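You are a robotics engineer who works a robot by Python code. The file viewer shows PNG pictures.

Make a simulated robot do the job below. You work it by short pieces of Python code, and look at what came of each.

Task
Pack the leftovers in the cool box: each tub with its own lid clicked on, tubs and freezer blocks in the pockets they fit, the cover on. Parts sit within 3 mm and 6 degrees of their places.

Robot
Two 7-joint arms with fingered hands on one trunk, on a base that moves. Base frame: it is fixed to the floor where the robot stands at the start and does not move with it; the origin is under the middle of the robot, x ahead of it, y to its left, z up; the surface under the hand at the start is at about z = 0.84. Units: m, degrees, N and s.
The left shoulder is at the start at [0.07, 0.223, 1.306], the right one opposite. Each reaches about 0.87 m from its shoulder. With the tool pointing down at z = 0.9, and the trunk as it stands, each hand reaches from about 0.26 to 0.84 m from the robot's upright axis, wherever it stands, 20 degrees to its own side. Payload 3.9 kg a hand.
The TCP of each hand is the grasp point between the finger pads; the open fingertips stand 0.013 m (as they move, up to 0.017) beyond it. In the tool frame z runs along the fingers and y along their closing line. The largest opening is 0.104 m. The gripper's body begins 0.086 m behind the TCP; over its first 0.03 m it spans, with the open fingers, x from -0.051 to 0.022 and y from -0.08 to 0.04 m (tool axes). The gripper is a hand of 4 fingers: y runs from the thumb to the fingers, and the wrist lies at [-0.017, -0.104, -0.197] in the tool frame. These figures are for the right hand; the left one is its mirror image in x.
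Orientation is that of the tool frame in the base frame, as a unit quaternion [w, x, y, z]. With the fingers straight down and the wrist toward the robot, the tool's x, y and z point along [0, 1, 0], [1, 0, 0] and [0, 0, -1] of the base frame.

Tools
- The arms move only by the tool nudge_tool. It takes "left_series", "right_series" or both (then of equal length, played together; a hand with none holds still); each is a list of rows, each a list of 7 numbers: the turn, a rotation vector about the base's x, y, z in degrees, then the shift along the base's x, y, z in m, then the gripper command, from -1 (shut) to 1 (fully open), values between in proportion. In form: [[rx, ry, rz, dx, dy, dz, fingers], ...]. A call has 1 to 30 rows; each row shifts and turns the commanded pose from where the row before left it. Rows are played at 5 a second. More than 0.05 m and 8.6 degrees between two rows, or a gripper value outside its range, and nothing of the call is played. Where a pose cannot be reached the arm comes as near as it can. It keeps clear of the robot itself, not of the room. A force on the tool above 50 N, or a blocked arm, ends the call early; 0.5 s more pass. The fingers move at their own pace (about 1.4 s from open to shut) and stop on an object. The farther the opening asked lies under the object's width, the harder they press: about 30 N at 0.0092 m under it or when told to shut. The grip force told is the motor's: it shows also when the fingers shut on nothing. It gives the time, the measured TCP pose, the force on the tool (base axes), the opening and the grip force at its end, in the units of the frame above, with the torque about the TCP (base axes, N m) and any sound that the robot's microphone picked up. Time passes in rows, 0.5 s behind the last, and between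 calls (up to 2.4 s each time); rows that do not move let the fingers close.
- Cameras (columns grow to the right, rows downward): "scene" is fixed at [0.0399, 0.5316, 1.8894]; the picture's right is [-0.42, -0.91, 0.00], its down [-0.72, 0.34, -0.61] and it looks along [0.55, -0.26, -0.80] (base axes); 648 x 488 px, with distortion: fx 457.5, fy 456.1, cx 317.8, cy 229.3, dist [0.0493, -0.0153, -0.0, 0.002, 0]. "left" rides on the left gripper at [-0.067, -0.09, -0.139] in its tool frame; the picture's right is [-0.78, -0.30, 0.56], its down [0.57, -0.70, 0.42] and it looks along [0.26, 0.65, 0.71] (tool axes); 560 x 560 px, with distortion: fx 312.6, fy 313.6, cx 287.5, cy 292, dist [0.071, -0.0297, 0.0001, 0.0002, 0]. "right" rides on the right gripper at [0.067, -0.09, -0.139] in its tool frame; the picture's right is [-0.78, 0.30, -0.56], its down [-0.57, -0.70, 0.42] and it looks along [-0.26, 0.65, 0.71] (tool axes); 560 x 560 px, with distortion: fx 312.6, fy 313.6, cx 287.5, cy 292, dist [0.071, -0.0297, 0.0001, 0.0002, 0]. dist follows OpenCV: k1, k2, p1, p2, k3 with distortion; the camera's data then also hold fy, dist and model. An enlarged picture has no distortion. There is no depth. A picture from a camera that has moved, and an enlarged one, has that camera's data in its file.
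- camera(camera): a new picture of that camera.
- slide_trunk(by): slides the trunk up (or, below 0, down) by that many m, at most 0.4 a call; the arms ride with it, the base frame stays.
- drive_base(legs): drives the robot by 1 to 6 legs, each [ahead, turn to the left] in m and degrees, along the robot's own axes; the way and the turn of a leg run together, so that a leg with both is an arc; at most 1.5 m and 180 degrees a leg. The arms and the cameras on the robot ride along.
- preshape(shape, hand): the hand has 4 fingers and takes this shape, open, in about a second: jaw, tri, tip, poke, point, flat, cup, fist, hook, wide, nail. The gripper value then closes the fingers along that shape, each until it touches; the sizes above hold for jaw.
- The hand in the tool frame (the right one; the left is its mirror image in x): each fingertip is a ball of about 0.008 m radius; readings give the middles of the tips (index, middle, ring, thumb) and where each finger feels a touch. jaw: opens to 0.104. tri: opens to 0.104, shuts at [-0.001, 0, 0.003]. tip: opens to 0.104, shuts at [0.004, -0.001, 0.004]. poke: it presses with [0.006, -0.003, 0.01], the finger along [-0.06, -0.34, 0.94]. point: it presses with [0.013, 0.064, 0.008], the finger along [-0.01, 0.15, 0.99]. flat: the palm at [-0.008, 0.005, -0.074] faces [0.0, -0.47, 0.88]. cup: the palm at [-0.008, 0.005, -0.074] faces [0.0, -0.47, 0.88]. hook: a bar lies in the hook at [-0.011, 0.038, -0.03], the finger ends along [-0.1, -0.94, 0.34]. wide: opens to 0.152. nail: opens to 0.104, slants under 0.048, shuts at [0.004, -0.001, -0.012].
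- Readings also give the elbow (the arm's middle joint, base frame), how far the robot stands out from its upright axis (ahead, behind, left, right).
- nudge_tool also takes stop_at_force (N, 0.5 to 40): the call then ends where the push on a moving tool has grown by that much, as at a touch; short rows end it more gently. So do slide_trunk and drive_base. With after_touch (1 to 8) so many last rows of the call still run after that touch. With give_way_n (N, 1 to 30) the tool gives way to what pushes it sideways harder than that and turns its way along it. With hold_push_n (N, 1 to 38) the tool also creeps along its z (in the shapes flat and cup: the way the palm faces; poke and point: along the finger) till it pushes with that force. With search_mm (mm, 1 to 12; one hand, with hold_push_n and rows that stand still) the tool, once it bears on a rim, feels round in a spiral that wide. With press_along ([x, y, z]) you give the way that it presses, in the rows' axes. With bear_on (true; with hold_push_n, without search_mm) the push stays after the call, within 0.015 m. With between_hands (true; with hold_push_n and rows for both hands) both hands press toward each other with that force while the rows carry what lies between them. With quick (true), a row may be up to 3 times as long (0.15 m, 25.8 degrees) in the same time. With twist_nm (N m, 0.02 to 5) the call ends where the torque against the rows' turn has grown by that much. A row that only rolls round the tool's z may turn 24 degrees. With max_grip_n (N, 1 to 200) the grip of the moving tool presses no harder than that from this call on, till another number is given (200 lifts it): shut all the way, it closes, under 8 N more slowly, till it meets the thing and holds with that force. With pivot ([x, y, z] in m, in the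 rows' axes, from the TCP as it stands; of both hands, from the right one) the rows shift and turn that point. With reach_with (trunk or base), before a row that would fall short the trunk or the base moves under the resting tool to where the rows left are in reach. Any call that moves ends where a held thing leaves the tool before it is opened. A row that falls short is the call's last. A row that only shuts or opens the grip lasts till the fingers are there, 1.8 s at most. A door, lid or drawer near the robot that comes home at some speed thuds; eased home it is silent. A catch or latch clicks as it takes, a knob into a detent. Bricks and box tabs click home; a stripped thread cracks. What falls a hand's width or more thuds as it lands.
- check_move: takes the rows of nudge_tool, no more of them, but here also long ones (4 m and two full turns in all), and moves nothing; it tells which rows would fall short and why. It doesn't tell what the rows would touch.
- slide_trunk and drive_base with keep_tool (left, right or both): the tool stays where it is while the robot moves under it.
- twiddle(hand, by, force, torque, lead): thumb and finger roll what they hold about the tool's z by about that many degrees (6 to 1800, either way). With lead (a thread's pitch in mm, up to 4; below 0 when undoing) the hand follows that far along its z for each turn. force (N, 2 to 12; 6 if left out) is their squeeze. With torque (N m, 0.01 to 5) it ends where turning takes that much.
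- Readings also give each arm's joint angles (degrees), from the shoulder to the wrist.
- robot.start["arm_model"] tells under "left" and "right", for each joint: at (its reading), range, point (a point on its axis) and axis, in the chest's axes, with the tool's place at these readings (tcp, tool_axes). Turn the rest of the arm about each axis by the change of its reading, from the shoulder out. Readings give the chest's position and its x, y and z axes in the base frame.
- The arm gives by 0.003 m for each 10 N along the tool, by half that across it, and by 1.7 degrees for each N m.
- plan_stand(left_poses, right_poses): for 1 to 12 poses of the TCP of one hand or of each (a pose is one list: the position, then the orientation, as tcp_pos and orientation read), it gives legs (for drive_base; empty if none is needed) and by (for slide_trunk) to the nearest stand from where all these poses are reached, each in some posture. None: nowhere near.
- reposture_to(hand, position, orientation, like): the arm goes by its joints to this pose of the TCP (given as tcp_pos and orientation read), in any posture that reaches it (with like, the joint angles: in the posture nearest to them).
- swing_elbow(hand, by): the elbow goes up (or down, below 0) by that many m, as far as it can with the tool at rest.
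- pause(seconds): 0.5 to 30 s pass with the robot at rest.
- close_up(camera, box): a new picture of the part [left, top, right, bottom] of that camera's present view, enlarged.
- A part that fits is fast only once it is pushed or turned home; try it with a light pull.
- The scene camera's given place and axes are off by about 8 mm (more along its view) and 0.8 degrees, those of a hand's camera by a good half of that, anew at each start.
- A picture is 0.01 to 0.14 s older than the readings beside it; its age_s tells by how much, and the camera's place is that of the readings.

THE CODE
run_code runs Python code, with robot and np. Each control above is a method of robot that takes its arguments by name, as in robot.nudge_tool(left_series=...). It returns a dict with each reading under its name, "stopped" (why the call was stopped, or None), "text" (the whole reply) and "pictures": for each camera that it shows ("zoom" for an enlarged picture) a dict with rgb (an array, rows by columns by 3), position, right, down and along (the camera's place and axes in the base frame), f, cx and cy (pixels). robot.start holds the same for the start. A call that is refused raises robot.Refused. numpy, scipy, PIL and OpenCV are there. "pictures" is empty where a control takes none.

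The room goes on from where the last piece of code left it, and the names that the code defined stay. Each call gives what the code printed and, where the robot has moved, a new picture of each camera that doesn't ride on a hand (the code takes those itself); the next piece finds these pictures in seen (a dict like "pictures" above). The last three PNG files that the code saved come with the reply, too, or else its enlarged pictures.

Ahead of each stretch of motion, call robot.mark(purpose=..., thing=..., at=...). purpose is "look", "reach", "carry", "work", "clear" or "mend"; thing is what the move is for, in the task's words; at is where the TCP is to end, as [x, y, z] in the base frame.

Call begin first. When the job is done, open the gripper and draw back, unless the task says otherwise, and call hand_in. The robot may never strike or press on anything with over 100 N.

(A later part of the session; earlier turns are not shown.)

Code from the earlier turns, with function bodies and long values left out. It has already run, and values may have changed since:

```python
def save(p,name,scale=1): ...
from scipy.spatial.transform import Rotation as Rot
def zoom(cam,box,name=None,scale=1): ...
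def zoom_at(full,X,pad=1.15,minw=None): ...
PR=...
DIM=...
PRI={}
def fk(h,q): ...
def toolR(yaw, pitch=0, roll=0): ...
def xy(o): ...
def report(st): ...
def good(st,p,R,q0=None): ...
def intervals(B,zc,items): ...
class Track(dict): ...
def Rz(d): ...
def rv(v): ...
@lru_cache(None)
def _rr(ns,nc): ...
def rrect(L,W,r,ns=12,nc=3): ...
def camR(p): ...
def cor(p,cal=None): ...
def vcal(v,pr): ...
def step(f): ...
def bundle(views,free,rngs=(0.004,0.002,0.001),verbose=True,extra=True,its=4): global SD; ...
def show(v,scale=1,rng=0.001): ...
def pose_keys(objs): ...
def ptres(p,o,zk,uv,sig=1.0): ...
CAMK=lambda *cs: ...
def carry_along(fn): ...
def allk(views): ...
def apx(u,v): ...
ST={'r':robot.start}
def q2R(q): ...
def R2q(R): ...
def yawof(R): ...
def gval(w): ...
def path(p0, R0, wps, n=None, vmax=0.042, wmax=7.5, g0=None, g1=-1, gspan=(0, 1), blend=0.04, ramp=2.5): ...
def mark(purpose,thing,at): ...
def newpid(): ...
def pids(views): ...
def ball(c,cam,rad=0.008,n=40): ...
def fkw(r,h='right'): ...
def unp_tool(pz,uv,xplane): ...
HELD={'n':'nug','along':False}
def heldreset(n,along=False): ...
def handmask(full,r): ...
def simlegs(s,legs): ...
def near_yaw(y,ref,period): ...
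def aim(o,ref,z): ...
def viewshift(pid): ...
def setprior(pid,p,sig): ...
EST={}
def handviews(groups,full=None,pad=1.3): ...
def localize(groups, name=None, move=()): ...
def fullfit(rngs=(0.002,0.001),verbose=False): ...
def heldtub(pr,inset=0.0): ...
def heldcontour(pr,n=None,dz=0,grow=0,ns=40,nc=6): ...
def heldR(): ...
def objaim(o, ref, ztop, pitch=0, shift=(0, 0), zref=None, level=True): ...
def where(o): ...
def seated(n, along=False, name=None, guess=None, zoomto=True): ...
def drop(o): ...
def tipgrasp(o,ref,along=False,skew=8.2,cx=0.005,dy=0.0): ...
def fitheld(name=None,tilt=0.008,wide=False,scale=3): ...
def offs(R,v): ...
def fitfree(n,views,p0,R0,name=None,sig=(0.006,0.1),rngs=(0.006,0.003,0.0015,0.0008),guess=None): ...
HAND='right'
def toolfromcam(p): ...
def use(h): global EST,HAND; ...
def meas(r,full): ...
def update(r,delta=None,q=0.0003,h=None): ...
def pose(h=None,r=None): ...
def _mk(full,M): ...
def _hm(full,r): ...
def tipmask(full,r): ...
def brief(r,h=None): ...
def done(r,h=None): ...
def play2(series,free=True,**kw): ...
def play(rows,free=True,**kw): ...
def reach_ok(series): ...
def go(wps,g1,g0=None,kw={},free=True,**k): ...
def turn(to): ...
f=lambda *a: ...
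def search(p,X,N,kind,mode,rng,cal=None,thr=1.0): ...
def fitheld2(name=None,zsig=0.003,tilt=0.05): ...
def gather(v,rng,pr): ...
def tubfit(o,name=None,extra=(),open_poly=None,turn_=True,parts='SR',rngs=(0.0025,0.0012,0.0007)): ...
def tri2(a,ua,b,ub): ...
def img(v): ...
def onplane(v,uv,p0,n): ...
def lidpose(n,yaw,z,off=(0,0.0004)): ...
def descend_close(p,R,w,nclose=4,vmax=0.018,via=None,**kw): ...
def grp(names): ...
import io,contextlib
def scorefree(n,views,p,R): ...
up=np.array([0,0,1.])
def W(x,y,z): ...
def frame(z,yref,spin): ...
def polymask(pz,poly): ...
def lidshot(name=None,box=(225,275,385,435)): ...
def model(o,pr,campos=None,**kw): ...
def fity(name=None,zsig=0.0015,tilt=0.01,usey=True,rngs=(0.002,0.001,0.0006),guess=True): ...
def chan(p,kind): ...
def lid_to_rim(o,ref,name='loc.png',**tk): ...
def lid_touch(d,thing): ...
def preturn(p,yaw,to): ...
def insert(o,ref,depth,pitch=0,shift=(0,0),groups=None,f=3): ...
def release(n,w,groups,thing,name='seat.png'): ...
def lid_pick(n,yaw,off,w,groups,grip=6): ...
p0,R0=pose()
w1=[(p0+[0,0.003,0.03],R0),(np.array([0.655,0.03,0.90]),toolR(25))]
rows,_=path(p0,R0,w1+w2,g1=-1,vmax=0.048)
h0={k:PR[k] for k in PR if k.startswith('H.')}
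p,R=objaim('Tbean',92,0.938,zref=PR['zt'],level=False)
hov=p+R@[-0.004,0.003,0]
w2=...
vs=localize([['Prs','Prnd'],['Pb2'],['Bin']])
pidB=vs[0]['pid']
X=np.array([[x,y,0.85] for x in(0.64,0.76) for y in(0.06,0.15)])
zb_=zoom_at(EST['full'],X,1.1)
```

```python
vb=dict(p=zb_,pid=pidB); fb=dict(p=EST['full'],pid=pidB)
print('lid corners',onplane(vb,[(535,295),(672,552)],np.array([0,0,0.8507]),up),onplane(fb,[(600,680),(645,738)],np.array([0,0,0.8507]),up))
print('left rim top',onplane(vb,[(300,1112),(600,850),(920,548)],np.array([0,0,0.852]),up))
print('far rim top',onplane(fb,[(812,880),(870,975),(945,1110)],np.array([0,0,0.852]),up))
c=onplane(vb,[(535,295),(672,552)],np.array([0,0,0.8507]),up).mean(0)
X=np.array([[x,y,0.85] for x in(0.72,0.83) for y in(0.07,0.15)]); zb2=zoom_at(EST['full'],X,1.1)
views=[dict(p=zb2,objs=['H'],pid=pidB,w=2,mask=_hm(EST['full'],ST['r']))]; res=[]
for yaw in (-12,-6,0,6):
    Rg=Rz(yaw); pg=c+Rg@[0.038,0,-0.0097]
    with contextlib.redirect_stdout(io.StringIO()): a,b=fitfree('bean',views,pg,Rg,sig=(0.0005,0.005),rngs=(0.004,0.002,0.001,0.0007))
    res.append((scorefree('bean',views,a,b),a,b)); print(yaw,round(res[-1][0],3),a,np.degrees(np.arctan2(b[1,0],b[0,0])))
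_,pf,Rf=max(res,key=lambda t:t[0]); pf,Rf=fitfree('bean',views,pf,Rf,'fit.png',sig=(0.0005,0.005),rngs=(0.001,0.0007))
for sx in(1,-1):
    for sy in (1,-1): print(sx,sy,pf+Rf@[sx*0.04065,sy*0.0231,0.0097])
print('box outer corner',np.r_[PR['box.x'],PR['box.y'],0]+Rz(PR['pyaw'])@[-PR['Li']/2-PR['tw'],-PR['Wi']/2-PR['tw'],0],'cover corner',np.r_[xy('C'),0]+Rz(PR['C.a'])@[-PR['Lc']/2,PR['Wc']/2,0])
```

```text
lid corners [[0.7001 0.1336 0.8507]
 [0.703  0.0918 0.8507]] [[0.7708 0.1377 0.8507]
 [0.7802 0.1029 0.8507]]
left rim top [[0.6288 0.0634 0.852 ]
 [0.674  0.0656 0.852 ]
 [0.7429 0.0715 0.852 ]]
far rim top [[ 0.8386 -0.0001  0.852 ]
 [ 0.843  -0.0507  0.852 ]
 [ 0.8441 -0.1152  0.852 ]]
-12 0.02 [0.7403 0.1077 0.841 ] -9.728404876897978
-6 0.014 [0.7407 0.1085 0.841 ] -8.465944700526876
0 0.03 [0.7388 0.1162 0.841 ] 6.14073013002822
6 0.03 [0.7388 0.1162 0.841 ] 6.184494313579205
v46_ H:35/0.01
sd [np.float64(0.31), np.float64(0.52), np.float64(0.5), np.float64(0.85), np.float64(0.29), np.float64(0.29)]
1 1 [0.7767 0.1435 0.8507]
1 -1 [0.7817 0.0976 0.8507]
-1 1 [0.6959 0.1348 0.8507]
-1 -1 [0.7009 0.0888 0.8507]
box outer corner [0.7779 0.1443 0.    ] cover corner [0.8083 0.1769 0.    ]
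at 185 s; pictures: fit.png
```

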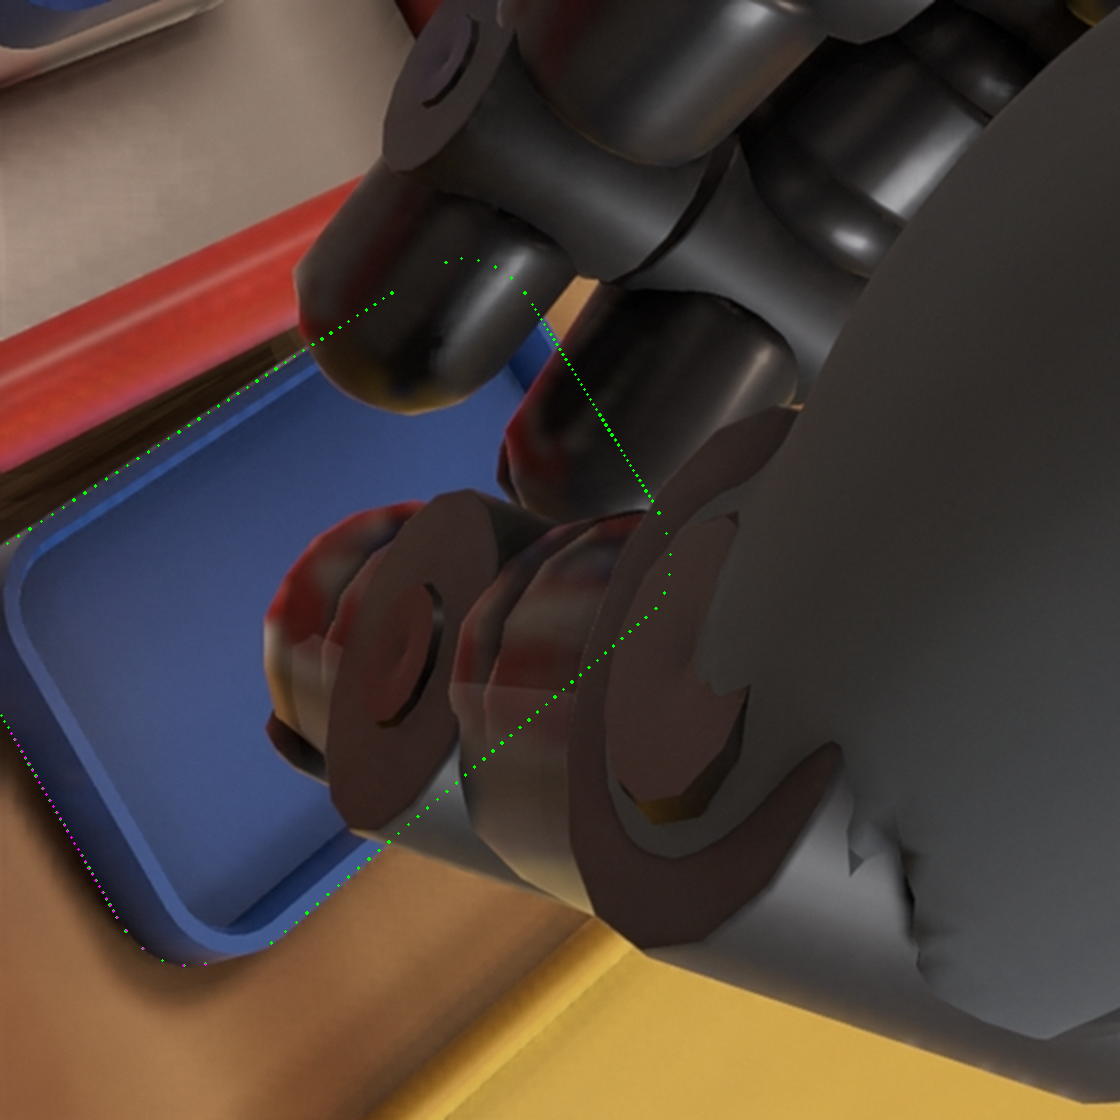

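```python
BL=pf.copy(); ya=6.1; RA=toolR(ya); PA=np.r_[BL[:2],0.8543]-RA[:,0]*0.002
mark('mend','lid of the bean tub',PA)
r=go([(np.r_[PA[:2]+[-0.003,-0.004],0.945],RA),(np.r_[PA[:2]+[0,-0.002],0.878],RA)],gval(0.086),g0=gval(0.03),gspan=(0,0.5),blend=0.015,vmax=0.025,kw=dict(max_grip_n=5))
save(EST['full'],'f.png',2)
heldreset('bean',along=True); HELD.update(tub=False)
X=np.array([BL+Rz(6.1)@[sx*0.043,sy*0.025,0.005] for sx in(1,-1) for sy in(1,-1)]); zc=zoom_at(EST['full'],X,1.25); HELD['n']=None
pidC=handviews([['Bin']])[0]['pid']
views=[dict(p=zc,objs=['Y'],pid=pidC,w=2,mask=_hm(EST['full'],ST['r']))]
pf,Rf=fitfree('bean',views,BL,Rz(6.1),'fit.png',sig=(0.0005,0.005),rngs=(0.003,0.0015,0.0007)); print(pf,np.degrees(np.arctan2(Rf[1,0],Rf[0,0])))
```

```text
t 187.6 stop=None right [0.741  0.1115 0.8754] F [-0.3, -0.1, 0.3] T [-0.02, 0.02, 0.01] open 0.0864 grip 0.1 
  q [-17.8, 38.0, -3.0, 113.1, 18.5, -56.6, 29.6] elbow [0.307, -0.0226, 1.083] base [0.1648, 0.3487, 19.1] chest z 1.3033
   reading minus reckoning mm [ 1.7  0.7 -1.6]
   est [0.74   0.1126 0.8771] yaw 5.98 [-0.0031  0.0034 -1.    ] tips [[0.0104, 0.0498, 0.0033], [-0.0107, 0.05, 0.0036], [-0.0302, -0.0066, -0.0543], [-0.0004, -0.0515, 0.0028]]
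v47_ Y:55/0.03
sd [np.float64(0.18), np.float64(0.29), np.float64(0.49), np.float64(0.41), np.float64(0.29), np.float64(0.28)]
[0.7368 0.1172 0.8411] 6.207048970304449
at 188 s; pictures: scene, f.png, fit.png
```

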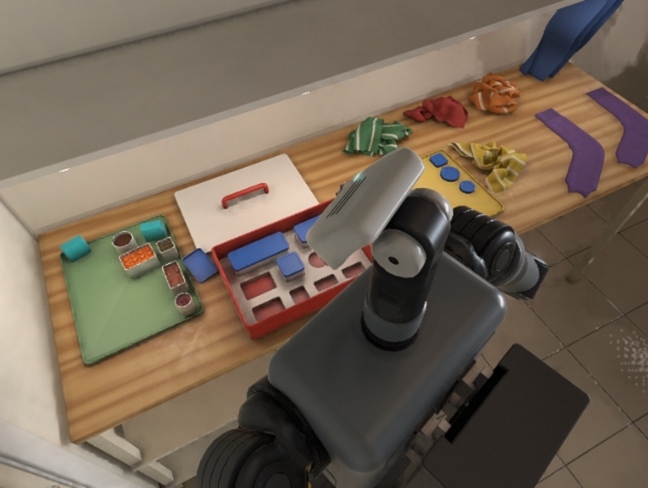

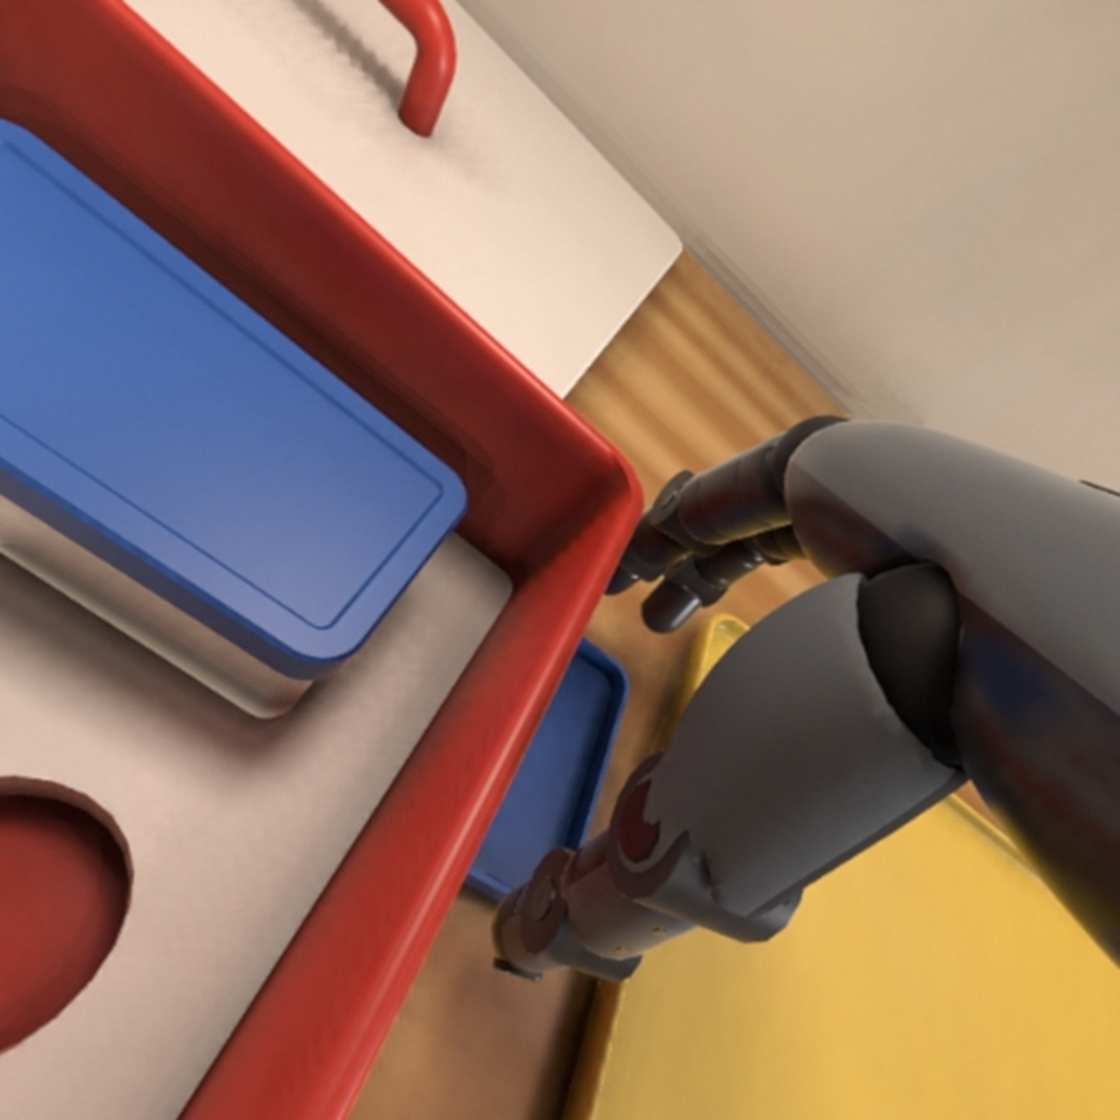

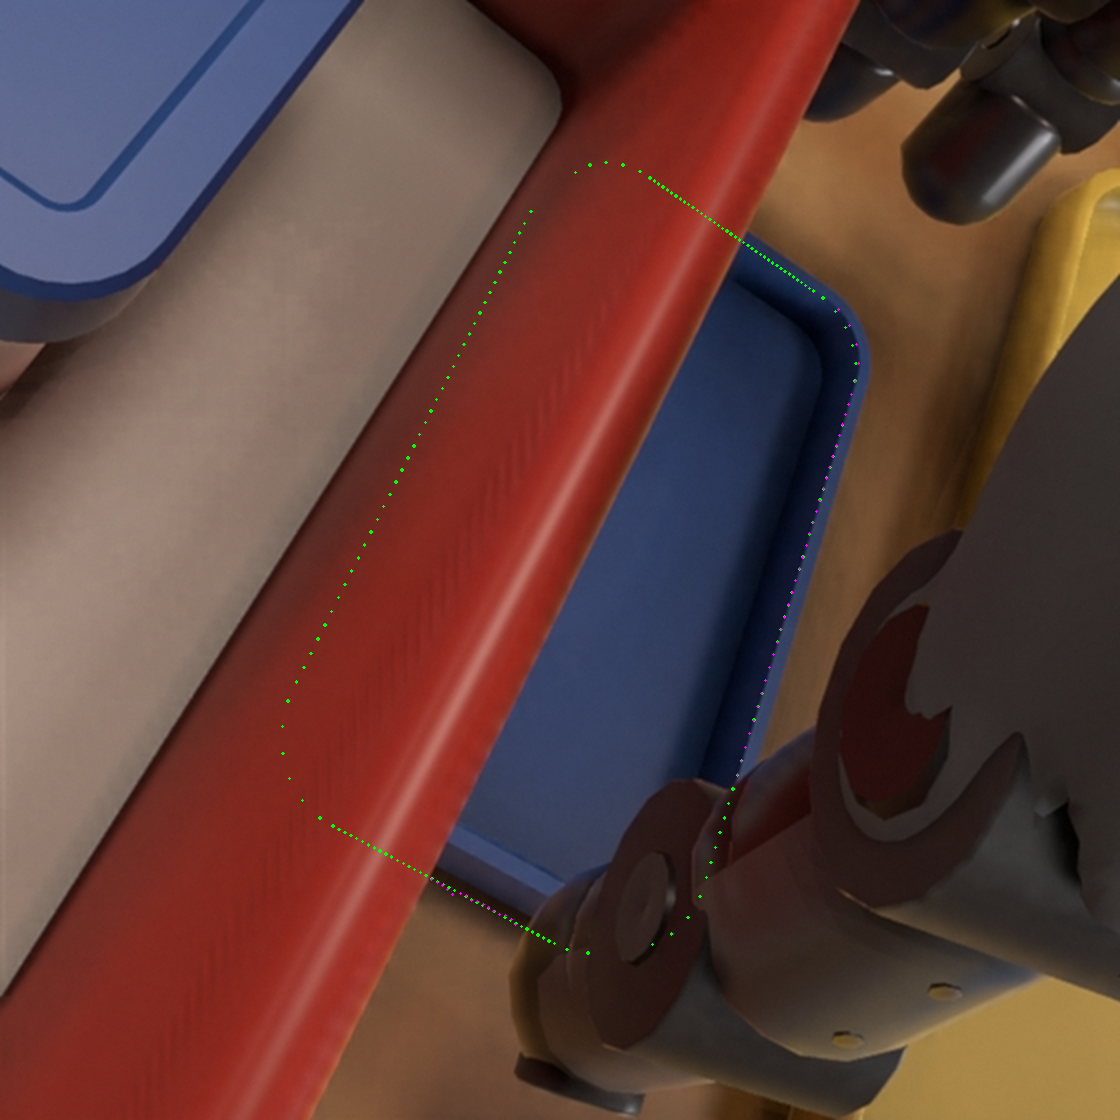

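```python
PA=np.array([0.7389,0.1138,0.8545])
r=go([(PA+[0,0,0.012],RA),(PA,RA)],gval(0.086),vmax=0.012,blend=0.005,kw=dict(stop_at_force=3))
if not r['stopped'] or EST['p'][2]<0.857:
    d=RA[:,1]*0.056+[0,-0.0008,0]
    rows=[[0,0,0,0,0,0,-1]]*3+[list(np.r_[0,0,0,d*f,-1]) for f in (0.08,0.18,0.24,0.24,0.18,0.08)]
    r=play(rows,max_grip_n=5)
save(EST['full'],'f.png',2)
```

```text
t 189.0 stop=None right [0.7405 0.1122 0.8546] F [1.2, -0.2, 0.5] T [0.01, -0.01, 0.03] open 0.0864 grip 0.1 
  q [-17.7, 36.3, -4.5, 110.1, 16.1, -53.5, 29.6] elbow [0.3033, -0.0166, 1.0747] base [0.1648, 0.3487, 19.1] chest z 1.3033
   reading minus reckoning mm [ 1.6 -0.   1.3]
   est [0.7397 0.1138 0.8552] yaw 6.03 [ 0.0052 -0.0013 -1.    ] tips [[0.0104, 0.0498, 0.0033], [-0.0107, 0.05, 0.0036], [-0.0302, -0.0066, -0.0543], [-0.0004, -0.0515, 0.0028]]
t 191.4 stop=None right [0.7954 0.1171 0.8555] F [0.3, 0.0, 0.2] T [-0.01, 0.01, 0.03] open 0.0796 grip 5.0 
  q [-7.3, 37.3, -6.0, 100.4, 19.4, -53.9, 27.9] elbow [0.356, -0.002, 1.0719] base [0.1647, 0.3487, 19.1] chest z 1.3033
   right_touch : [[0.0105, 0.0412, 0.0055], [-0.0112, 0.0405, 0.0048], None, [-0.0008, -0.0409, 0.0055]]
   reading minus reckoning mm [-0.1  0.4  0.6]
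   est [0.7953 0.1192 0.8555] yaw 6.05 [ 0.0041 -0.0015 -1.    ] tips [[0.011, 0.0472, 0.0033], [-0.0109, 0.0471, 0.0038], [-0.0294, -0.0062, -0.061], [-0.0001, -0.0467, 0.0034]]
at 191 s; pictures: scene, f.png
```

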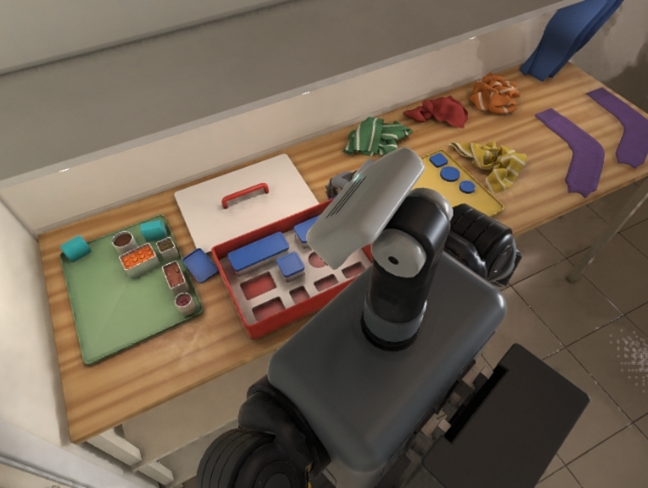

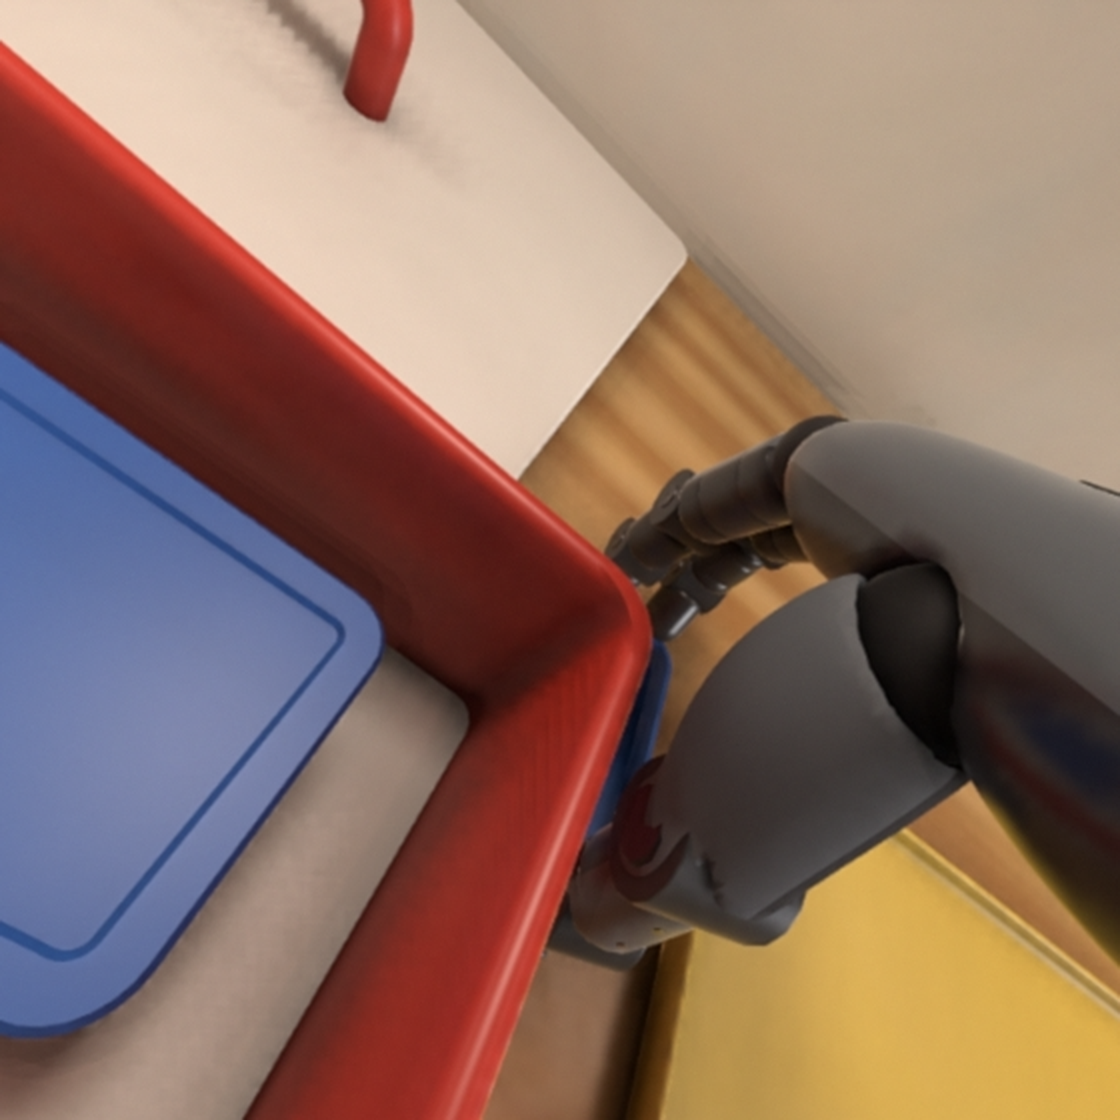

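```python
BL=np.array([0.7951,0.1212,0.841]); RB=toolR(96.1); PB=np.r_[BL[:2],0.8535]-RB[:,0]*0.019
p0,R0=pose()
rows=[[0,0,0,0,0,0,gval(0.087)]]+path(p0,R0,[(p0+[0.002,-0.002,0.025],R0),(PB+[0.002,0,0.035],toolR(60)),(PB+[0,0,0.022],RB)],g0=gval(0.087),g1=gval(0.053),gspan=(0.25,0.7),blend=0.02,vmax=0.03)[0]
if reach_ok({'right':rows}): r=play(rows)
save(EST['full'],'f.png',2)
X=np.array([BL+Rz(6.1)@[sx*0.043,sy*0.025,0.005] for sx in(1,-1) for sy in(1,-1)]); zc=zoom_at(EST['full'],X,1.25)
pidC=handviews([['C']])[0]['pid']
views=[dict(p=zc,objs=['H'],pid=pidC,w=2,mask=_hm(EST['full'],ST['r']))]
pf,Rf=fitfree('bean',views,BL,Rz(6.1),'fit.png',sig=(0.0005,0.005),rngs=(0.002,0.0015,0.0007)); print(pf,np.degrees(np.arctan2(Rf[1,0],Rf[0,0])))
```

```text
t 195.9 stop=None right [0.813  0.1202 0.8758] F [0.6, -0.2, 0.8] T [0.01, -0.04, -0.03] open 0.0532 grip 0.1 
  q [22.9, 52.3, -15.1, 65.4, 92.1, -80.9, -85.7] elbow [0.4978, 0.0025, 1.1509] base [0.1648, 0.3487, 19.1] chest z 1.3033
   reading minus reckoning mm [-1.2 -1.1  0.4]
   est [0.8133 0.1226 0.8757] yaw 96.29 [ 0.001  -0.0003 -1.    ] tips [[0.0104, 0.0344, 0.0041], [-0.0112, 0.0343, 0.004], [-0.0305, -0.0071, -0.0537], [0.0006, -0.0351, 0.0029]]
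v48_ H:122/0.09
sd [np.float64(0.19), np.float64(0.18), np.float64(0.3), np.float64(0.26), np.float64(0.26), np.float64(0.27)]
[0.7935 0.1212 0.8422] 6.415418421517817
at 196 s; pictures: scene, f.png, fit.png
```

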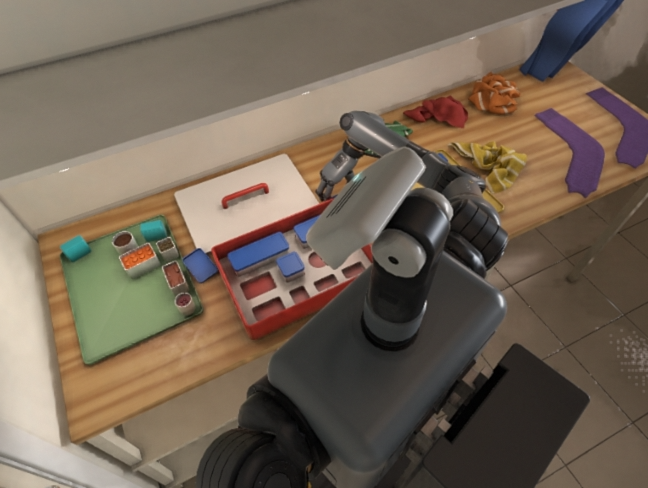

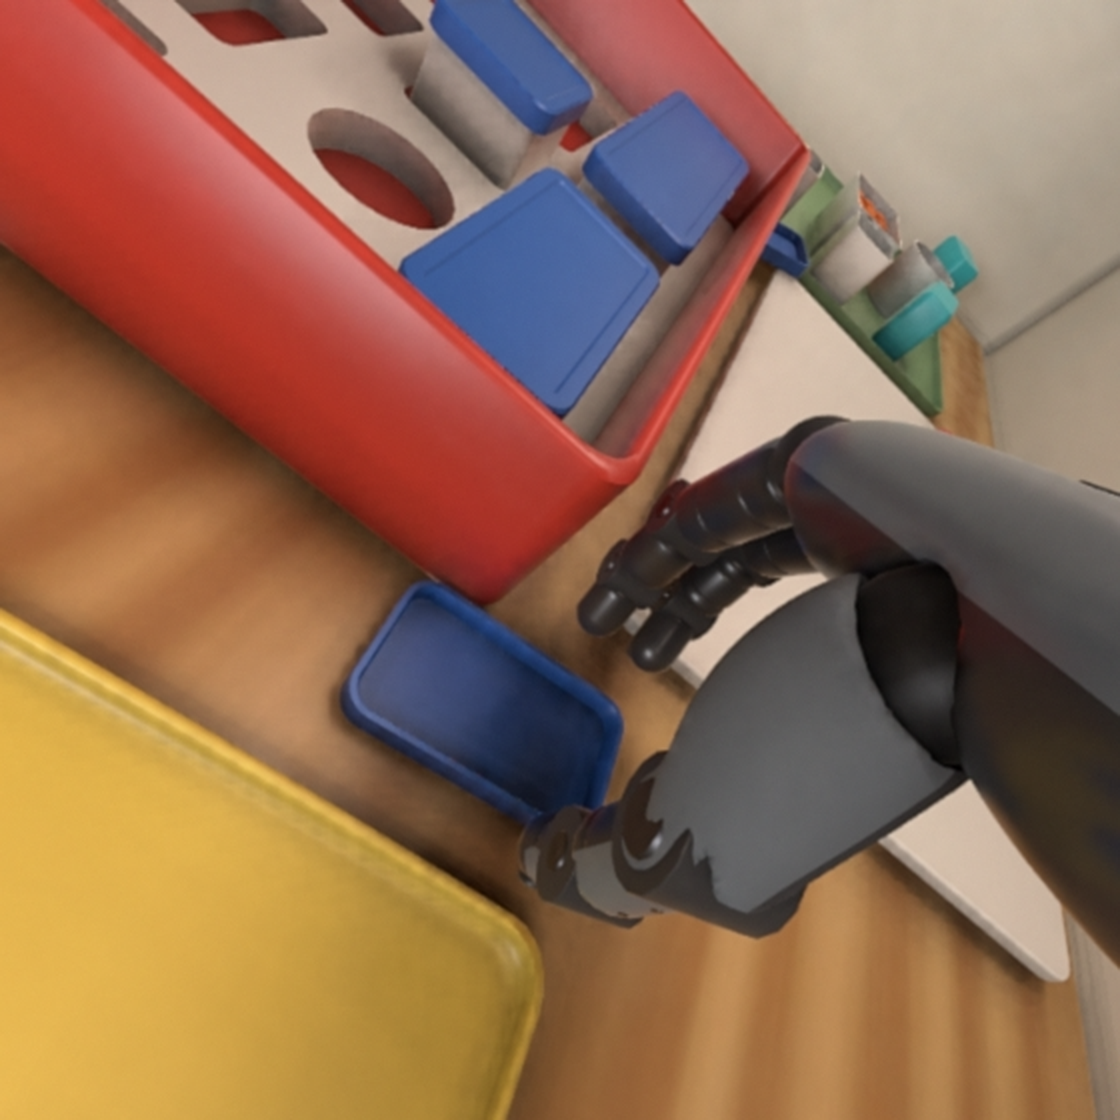

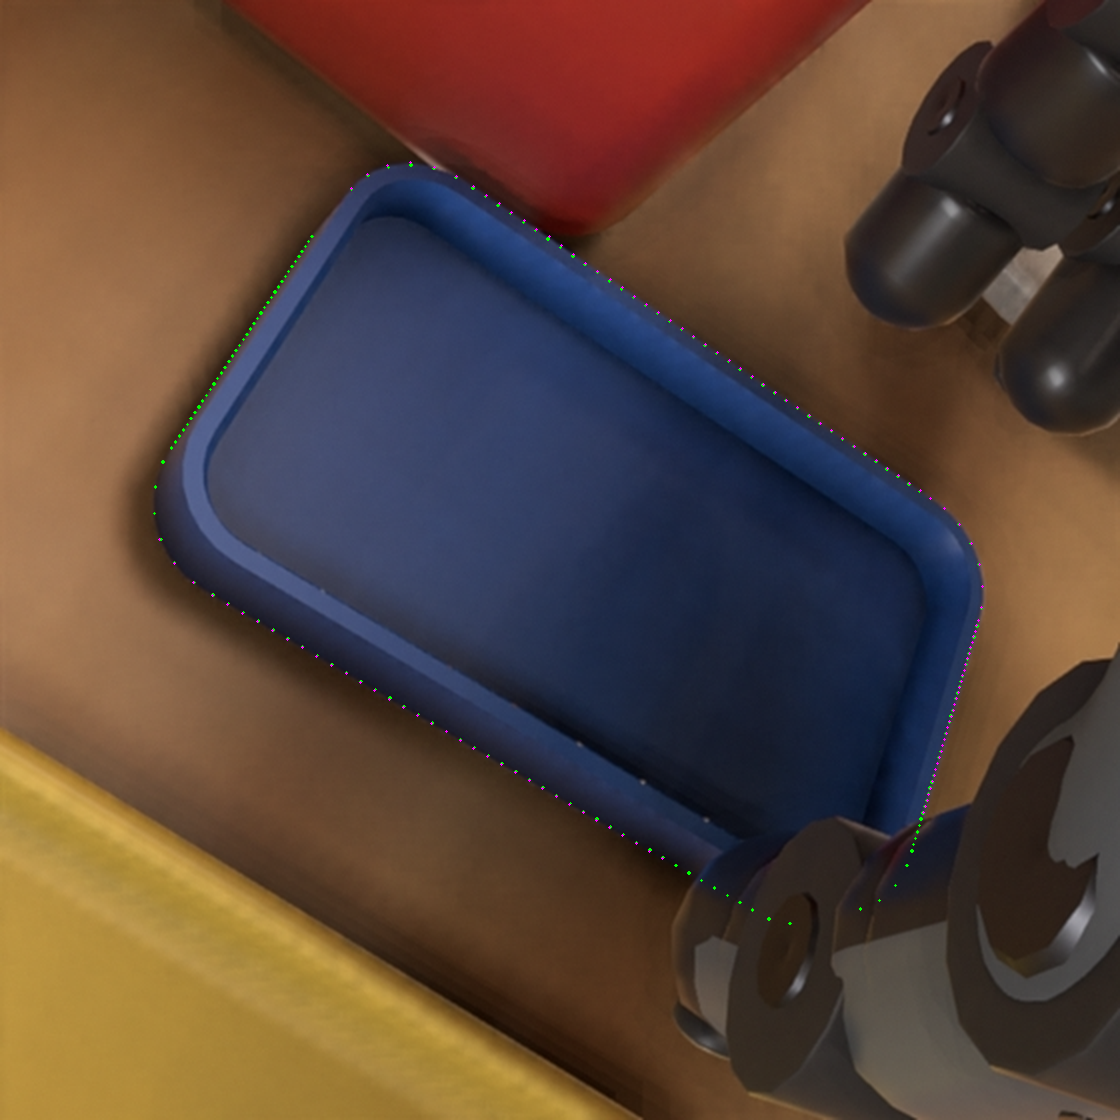

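```python
BL,BR=pf.copy(),Rf.copy()
fv=dict(p=EST['full'],pid=pidC)
for z_ in (0.850,0.852,0.854): print(z_,onplane(fv,[(2,613),(250,757),(480,897)],np.array([0,0,z_]),up)[:,:2].round(4).tolist())
zr2=zoom('right',[130,370,290,530]); save(zr2,'rim.png',2)
```

```text
0.85 [[0.6955, 0.0689], [0.75, 0.0727], [0.8138, 0.0767]]
0.852 [[0.6962, 0.0684], [0.7501, 0.0722], [0.813, 0.0761]]
0.854 [[0.697, 0.0679], [0.7501, 0.0716], [0.8123, 0.0755]]
at 196 s; pictures: rim.png
```

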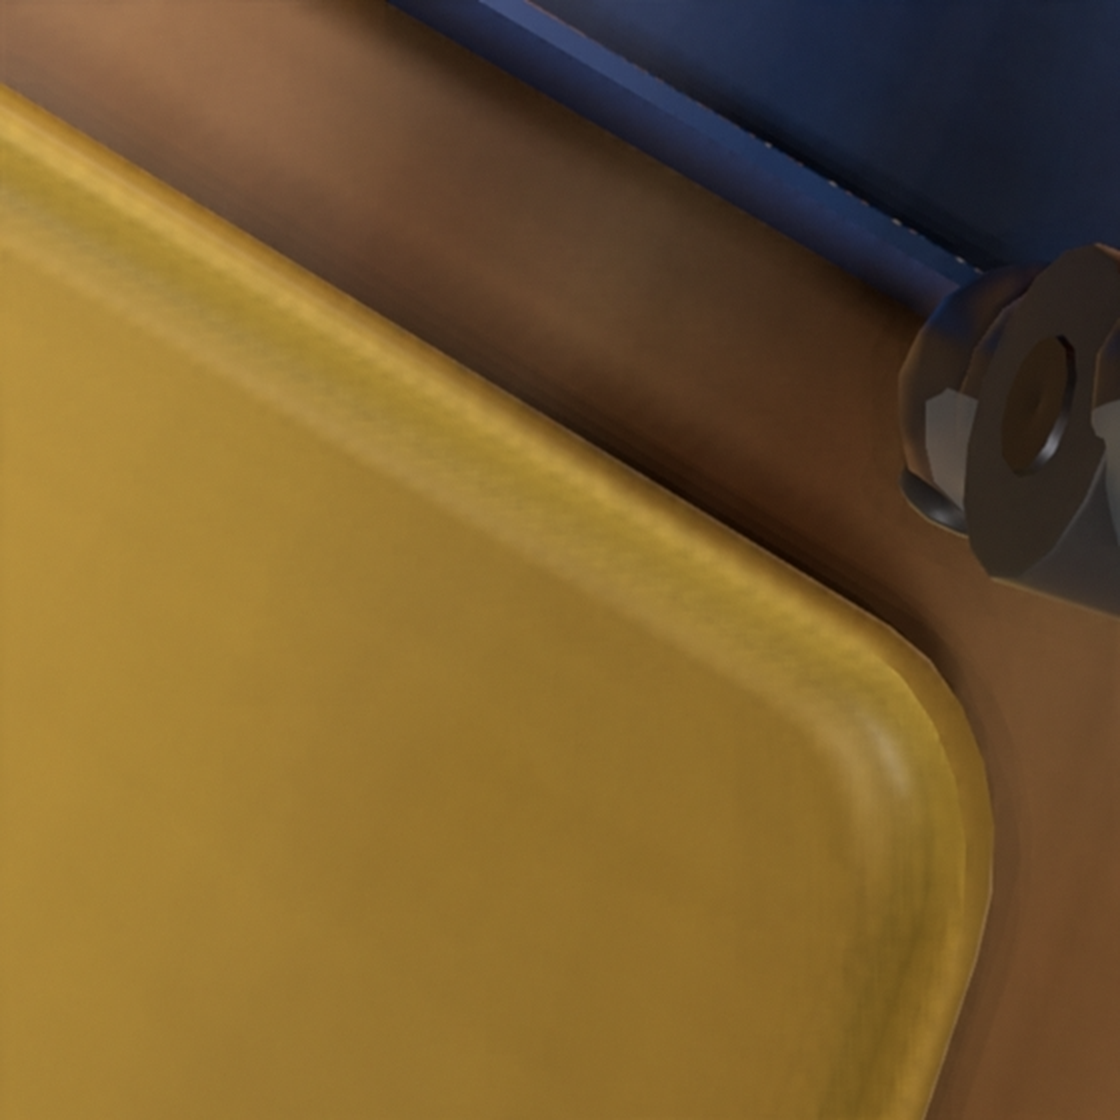

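```python
RB=toolR(96.4); PB=np.r_[BL[:2],0.8532]-RB[:,0]*0.019; w=0.053
d=PB-EST['p']; rz=96.4-yawof(EST['R'])
rows=[[0,0,rz,d[0],d[1],d[2]*0.2,gval(w)]]+[[0,0,0,0,0,d[2]*f,gval(w)] for f in (0.35,0.3,0.15,0)]+[[0,0,0,0,0,0,-1]]*4
r=play(rows,max_grip_n=6)
def fitinv(n,x,z,name='held.png',obj='H',zsig=0.001):
    # lid held upside down: returns its frame in the tool (origin on its top face, which now faces away from the hand)
    r=ST['r']; full=EST['full']; pc,Rc=toolfromcam(full); t=r[HAND+'_fingertips']; ym=((t[0][1]+t[1][1])/2+t[3][1])/2
    R0=Rc@np.diag([1,-1,-1.]); p0=pc+Rc@[x,ym,z+PR['hl']]; Ln,Wn=DIM[n]
    X=np.array([p0+R0@[sx*(PR[Ln]/2+0.004),sy*(PR[Wn]/2+0.004),0.005] for sx in(1,-1) for sy in(1,-1)])
    v=dict(p=zoom_at(full,X,1.15),objs=[obj],w=2,mask=tipmask(full,r)); PRI['H.y']=(0,0.0005)
    p,R=fitfree(n,[v],p0,R0,name,sig=(zsig,0.04),rngs=(0.0025,0.0012,0.0007)); PRI.pop('H.y')
    pt,Rt=Rc.T@(p-pc),Rc.T@R; print('skirt edge centre in tool mm',((pt+Rt[:,2]*PR['hl'])*1000).round(2),'turn/tilt deg',np.degrees(Rot.from_matrix(Rt@np.diag([1,-1,-1.])).as_rotvec()).round(1))
    return pt,Rt
pt,Rt=fitinv('bean',0.019,0.0027)
```

```text
t 198.4 stop=None right [0.8141 0.1228 0.8532] F [0.7, 0.1, 1.2] T [0.03, -0.01, 0.0] open 0.0419 grip 6.1 
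  q [23.7, 50.2, -16.1, 61.8, 91.1, -79.6, -88.1] elbow [0.5017, 0.013, 1.1455] base [0.1648, 0.3487, 19.1] chest z 1.3033
   right_mean force : [-0.47, -0.32, 2.04]
   right_touch : [[0.0107, 0.0242, 0.0067], [-0.0111, 0.0225, 0.0037], None, [-0.0006, -0.0254, 0.0029]]
   reading minus reckoning mm [0.9 0.3 0.7]
   est [0.8128 0.1235 0.8536] yaw 96.23 [ 0.0011 -0.001  -1.    ] tips [[0.0087, 0.0279, 0.004], [-0.011, 0.0282, 0.0044], [-0.03, -0.0067, -0.0601], [-0.0005, -0.0315, 0.0031]]
right H:74/0.01
sd [np.float64(0.24), np.float64(0.34), np.float64(0.52), np.float64(0.52), np.float64(0.77), np.float64(0.66)]
skirt edge centre in tool mm [18.85 -1.65  1.98] turn/tilt deg [-0.5 -0.1  0.4]
at 198 s; pictures: scene, held.png
```

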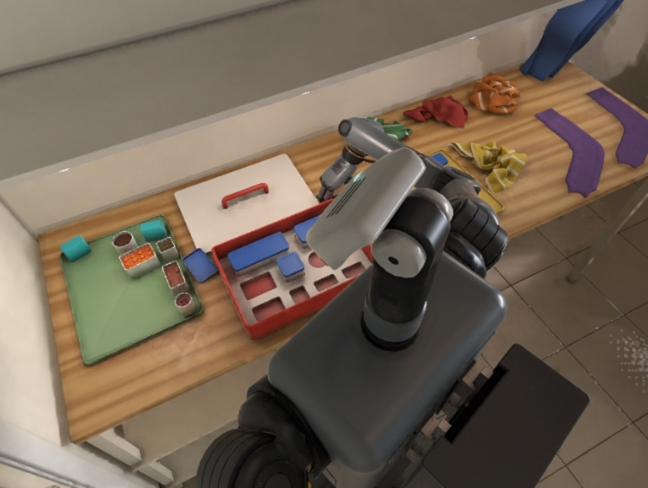

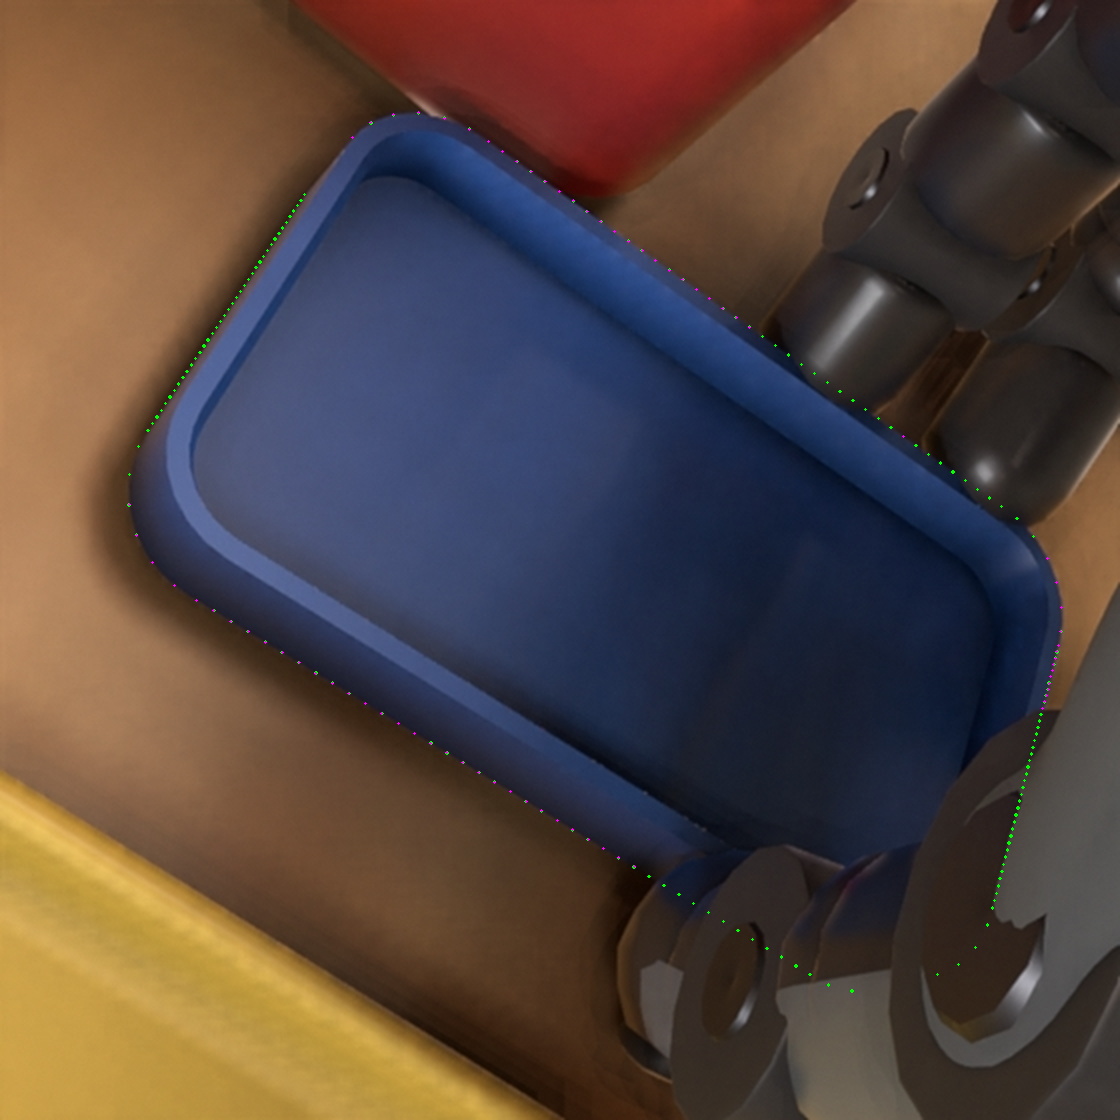

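```python
RC=toolR(93.8+0.4); cen=np.array([0.786,0.0738,0]); PC=cen-RC@[pt[0],pt[1],0]; PC[2]=0.8695
p0,R0=pose()
r=go([(p0+[0,-0.006,0.016],R0),(PC,RC)],-1,vmax=0.022,blend=0.008,ramp=1.5,free=False)
d=PC-EST['p']
def seat_press(d,push=0.007,f=2.5):
    rows=[[0,0,0,d[0]*0.5,d[1]*0.5,-0.002,-1]]+[[0,0,0,0,0,-0.002,-1]]*5+[[0,0,0,0,0,-push/2,-1]]*2
    return play(rows,stop_at_force=f,after_touch=2)
if not r['stopped']:
    r=seat_press(d); pt,Rt=fitinv('bean',0.019,-0.001,zsig=0.003)
```

```text
t 199.8 stop=None right [0.8043 0.077  0.8677] F [-0.2, 0.1, -0.9] T [-0.01, 0.02, -0.02] open 0.0416 grip 5.9 
  q [19.8, 54.2, -12.2, 63.2, 93.5, -81.4, -89.3] elbow [0.4893, -0.0105, 1.1506] base [0.1648, 0.3487, 19.1] chest z 1.3033
   right_touch : [[0.0094, 0.0213, 0.0042], [-0.0104, 0.0226, 0.0039], None, [-0.0003, -0.025, 0.0032]]
   est [0.8043 0.0788 0.869 ] yaw 94.35 [ 0.0033 -0.0003 -1.    ] tips [[0.0087, 0.0279, 0.004], [-0.011, 0.0282, 0.0044], [-0.0298, -0.0052, -0.064], [-0.0005, -0.0315, 0.0031]]
t 201.7 stop=None right [0.8058 0.0749 0.862 ] F [0.5, 0.3, 6.3] T [-0.01, 0.01, -0.01] open 0.0418 grip 6.0 
  q [20.7, 53.5, -12.5, 60.9, 93.1, -81.4, -90.7] elbow [0.4901, -0.0048, 1.1507] base [0.1647, 0.3487, 19.1] chest z 1.305
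   right_touch : [[0.0089, 0.0204, 0.0046], [-0.0107, 0.0205, 0.0027], None, [-0.0003, -0.0247, 0.0032]]
   a touch in row 4; it went on from row 7 : 
   reading minus reckoning mm [ 1.1 -1.4 13.4]
   est [0.8051 0.077  0.8579] yaw 94.38 [ 0.0064 -0.0004 -1.    ] tips [[0.0088, 0.0265, 0.0035], [-0.0108, 0.0274, 0.0023], [-0.0298, -0.0052, -0.064], [-0.0005, -0.0315, 0.0031]]
right H:75/0.01
sd [np.float64(0.23), np.float64(0.39), np.float64(0.59), np.float64(0.5), np.float64(0.81), np.float64(0.6)]
skirt edge centre in tool mm [19.01 -2.07 -0.99] turn/tilt deg [0.1 0.8 0.5]
at 202 s; pictures: scene, held.png
```

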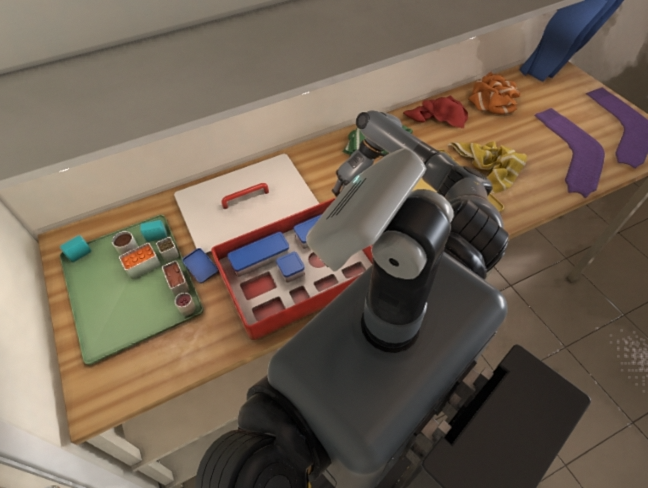

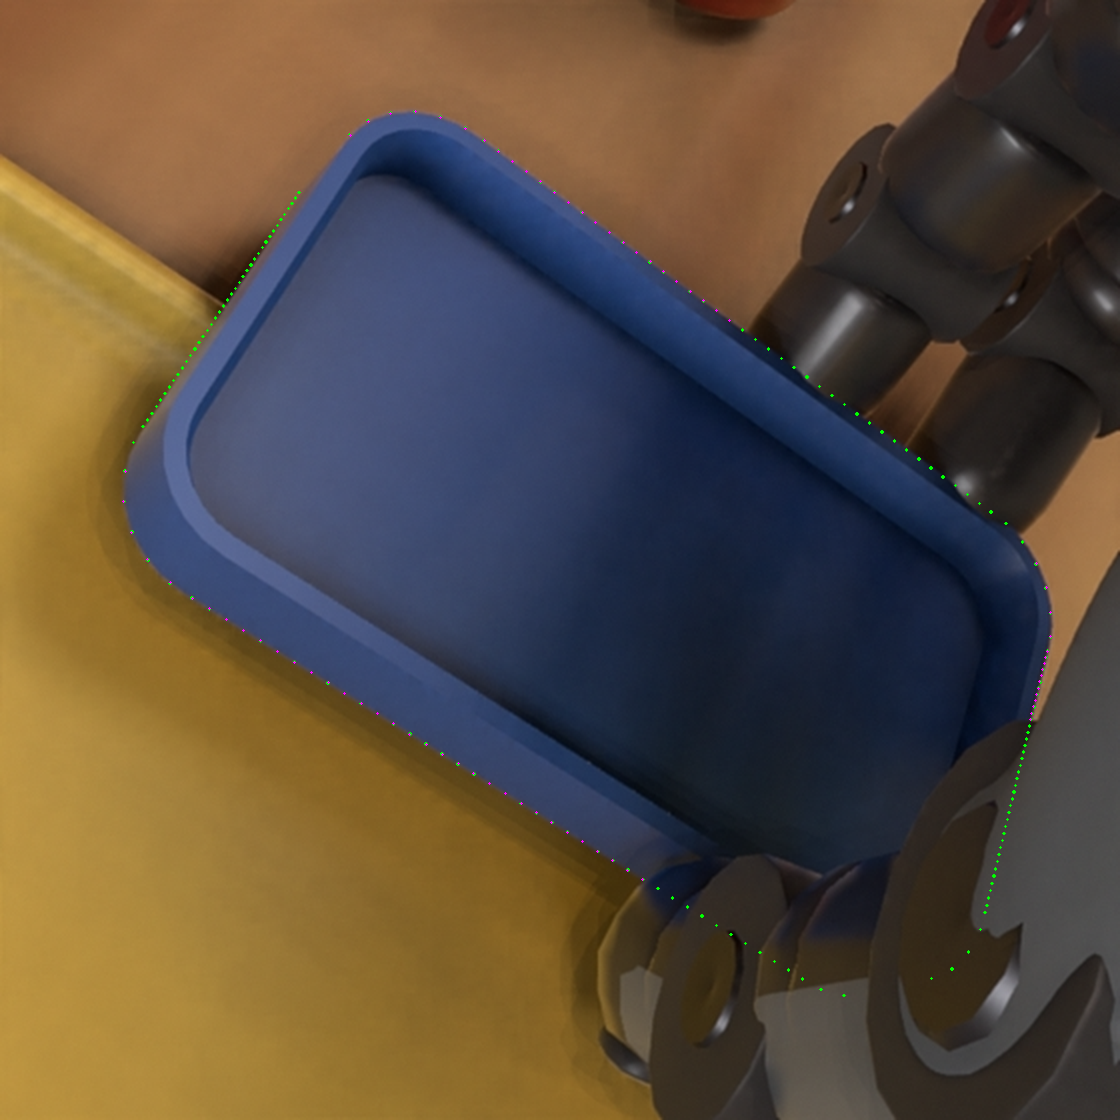

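```python
_play2=play2
def play2(series,free=True,**kw): return _play2(series,free and 'after_touch' not in kw,**kw)
update(ST['r'],h='right'); print(EST['p'])
def Wb(x,y,z):
    b=ST['r']['robot x, y, heading']; return Rz(b[2])@[x,y,0]+[b[0],b[1],z]
hd=ST['r']['robot x, y, heading'][2]
PH=Wb(0.50,0.0,1.04); RH=toolR(hd,0,90); RL=toolR(hd,0,-90)
topc=PH+RH@pt; PL=topc-RL@[0.020,0,-0.0012]; preL=PL-RL[:,2]*0.04; print(PH,PL)
update(ST['r'],h='left'); pl,Rl=pose('left'); pr_,Rr=pose('right')
wr=[(pr_+[0,-0.004,0.10],Rr),(np.array([0.74,0.26,1.01]),toolR(55,0,35)),(PH,RH)]
wl=[(Wb(0.27,0.31,0.85),toolR(hd-15)),(Wb(0.36,0.25,0.98),toolR(hd-20,0,-25)),(preL-RL[:,2]*0.05,RL),(preL,RL)]
rr,_=path(pr_,Rr,wr,g1=-1,blend=0.03); rl,_=path(pl,Rl,wl,g1=gval(0.056)); n=max(len(rr),len(rl))
rr,_=path(pr_,Rr,wr,n=n,g1=-1,blend=0.03); rl,_=path(pl,Rl,wl,n=n,g1=gval(0.056))
print(n,reach_ok({'right':rr}),reach_ok({'left':rl}),reach_ok({'left':rl,'right':rr}))
```

```text
[0.8056 0.0764 0.8634]
[0.6372 0.5123 1.04  ] [0.6327 0.5187 1.0792]
22 True True True
at 202 s; pictures: scene
```

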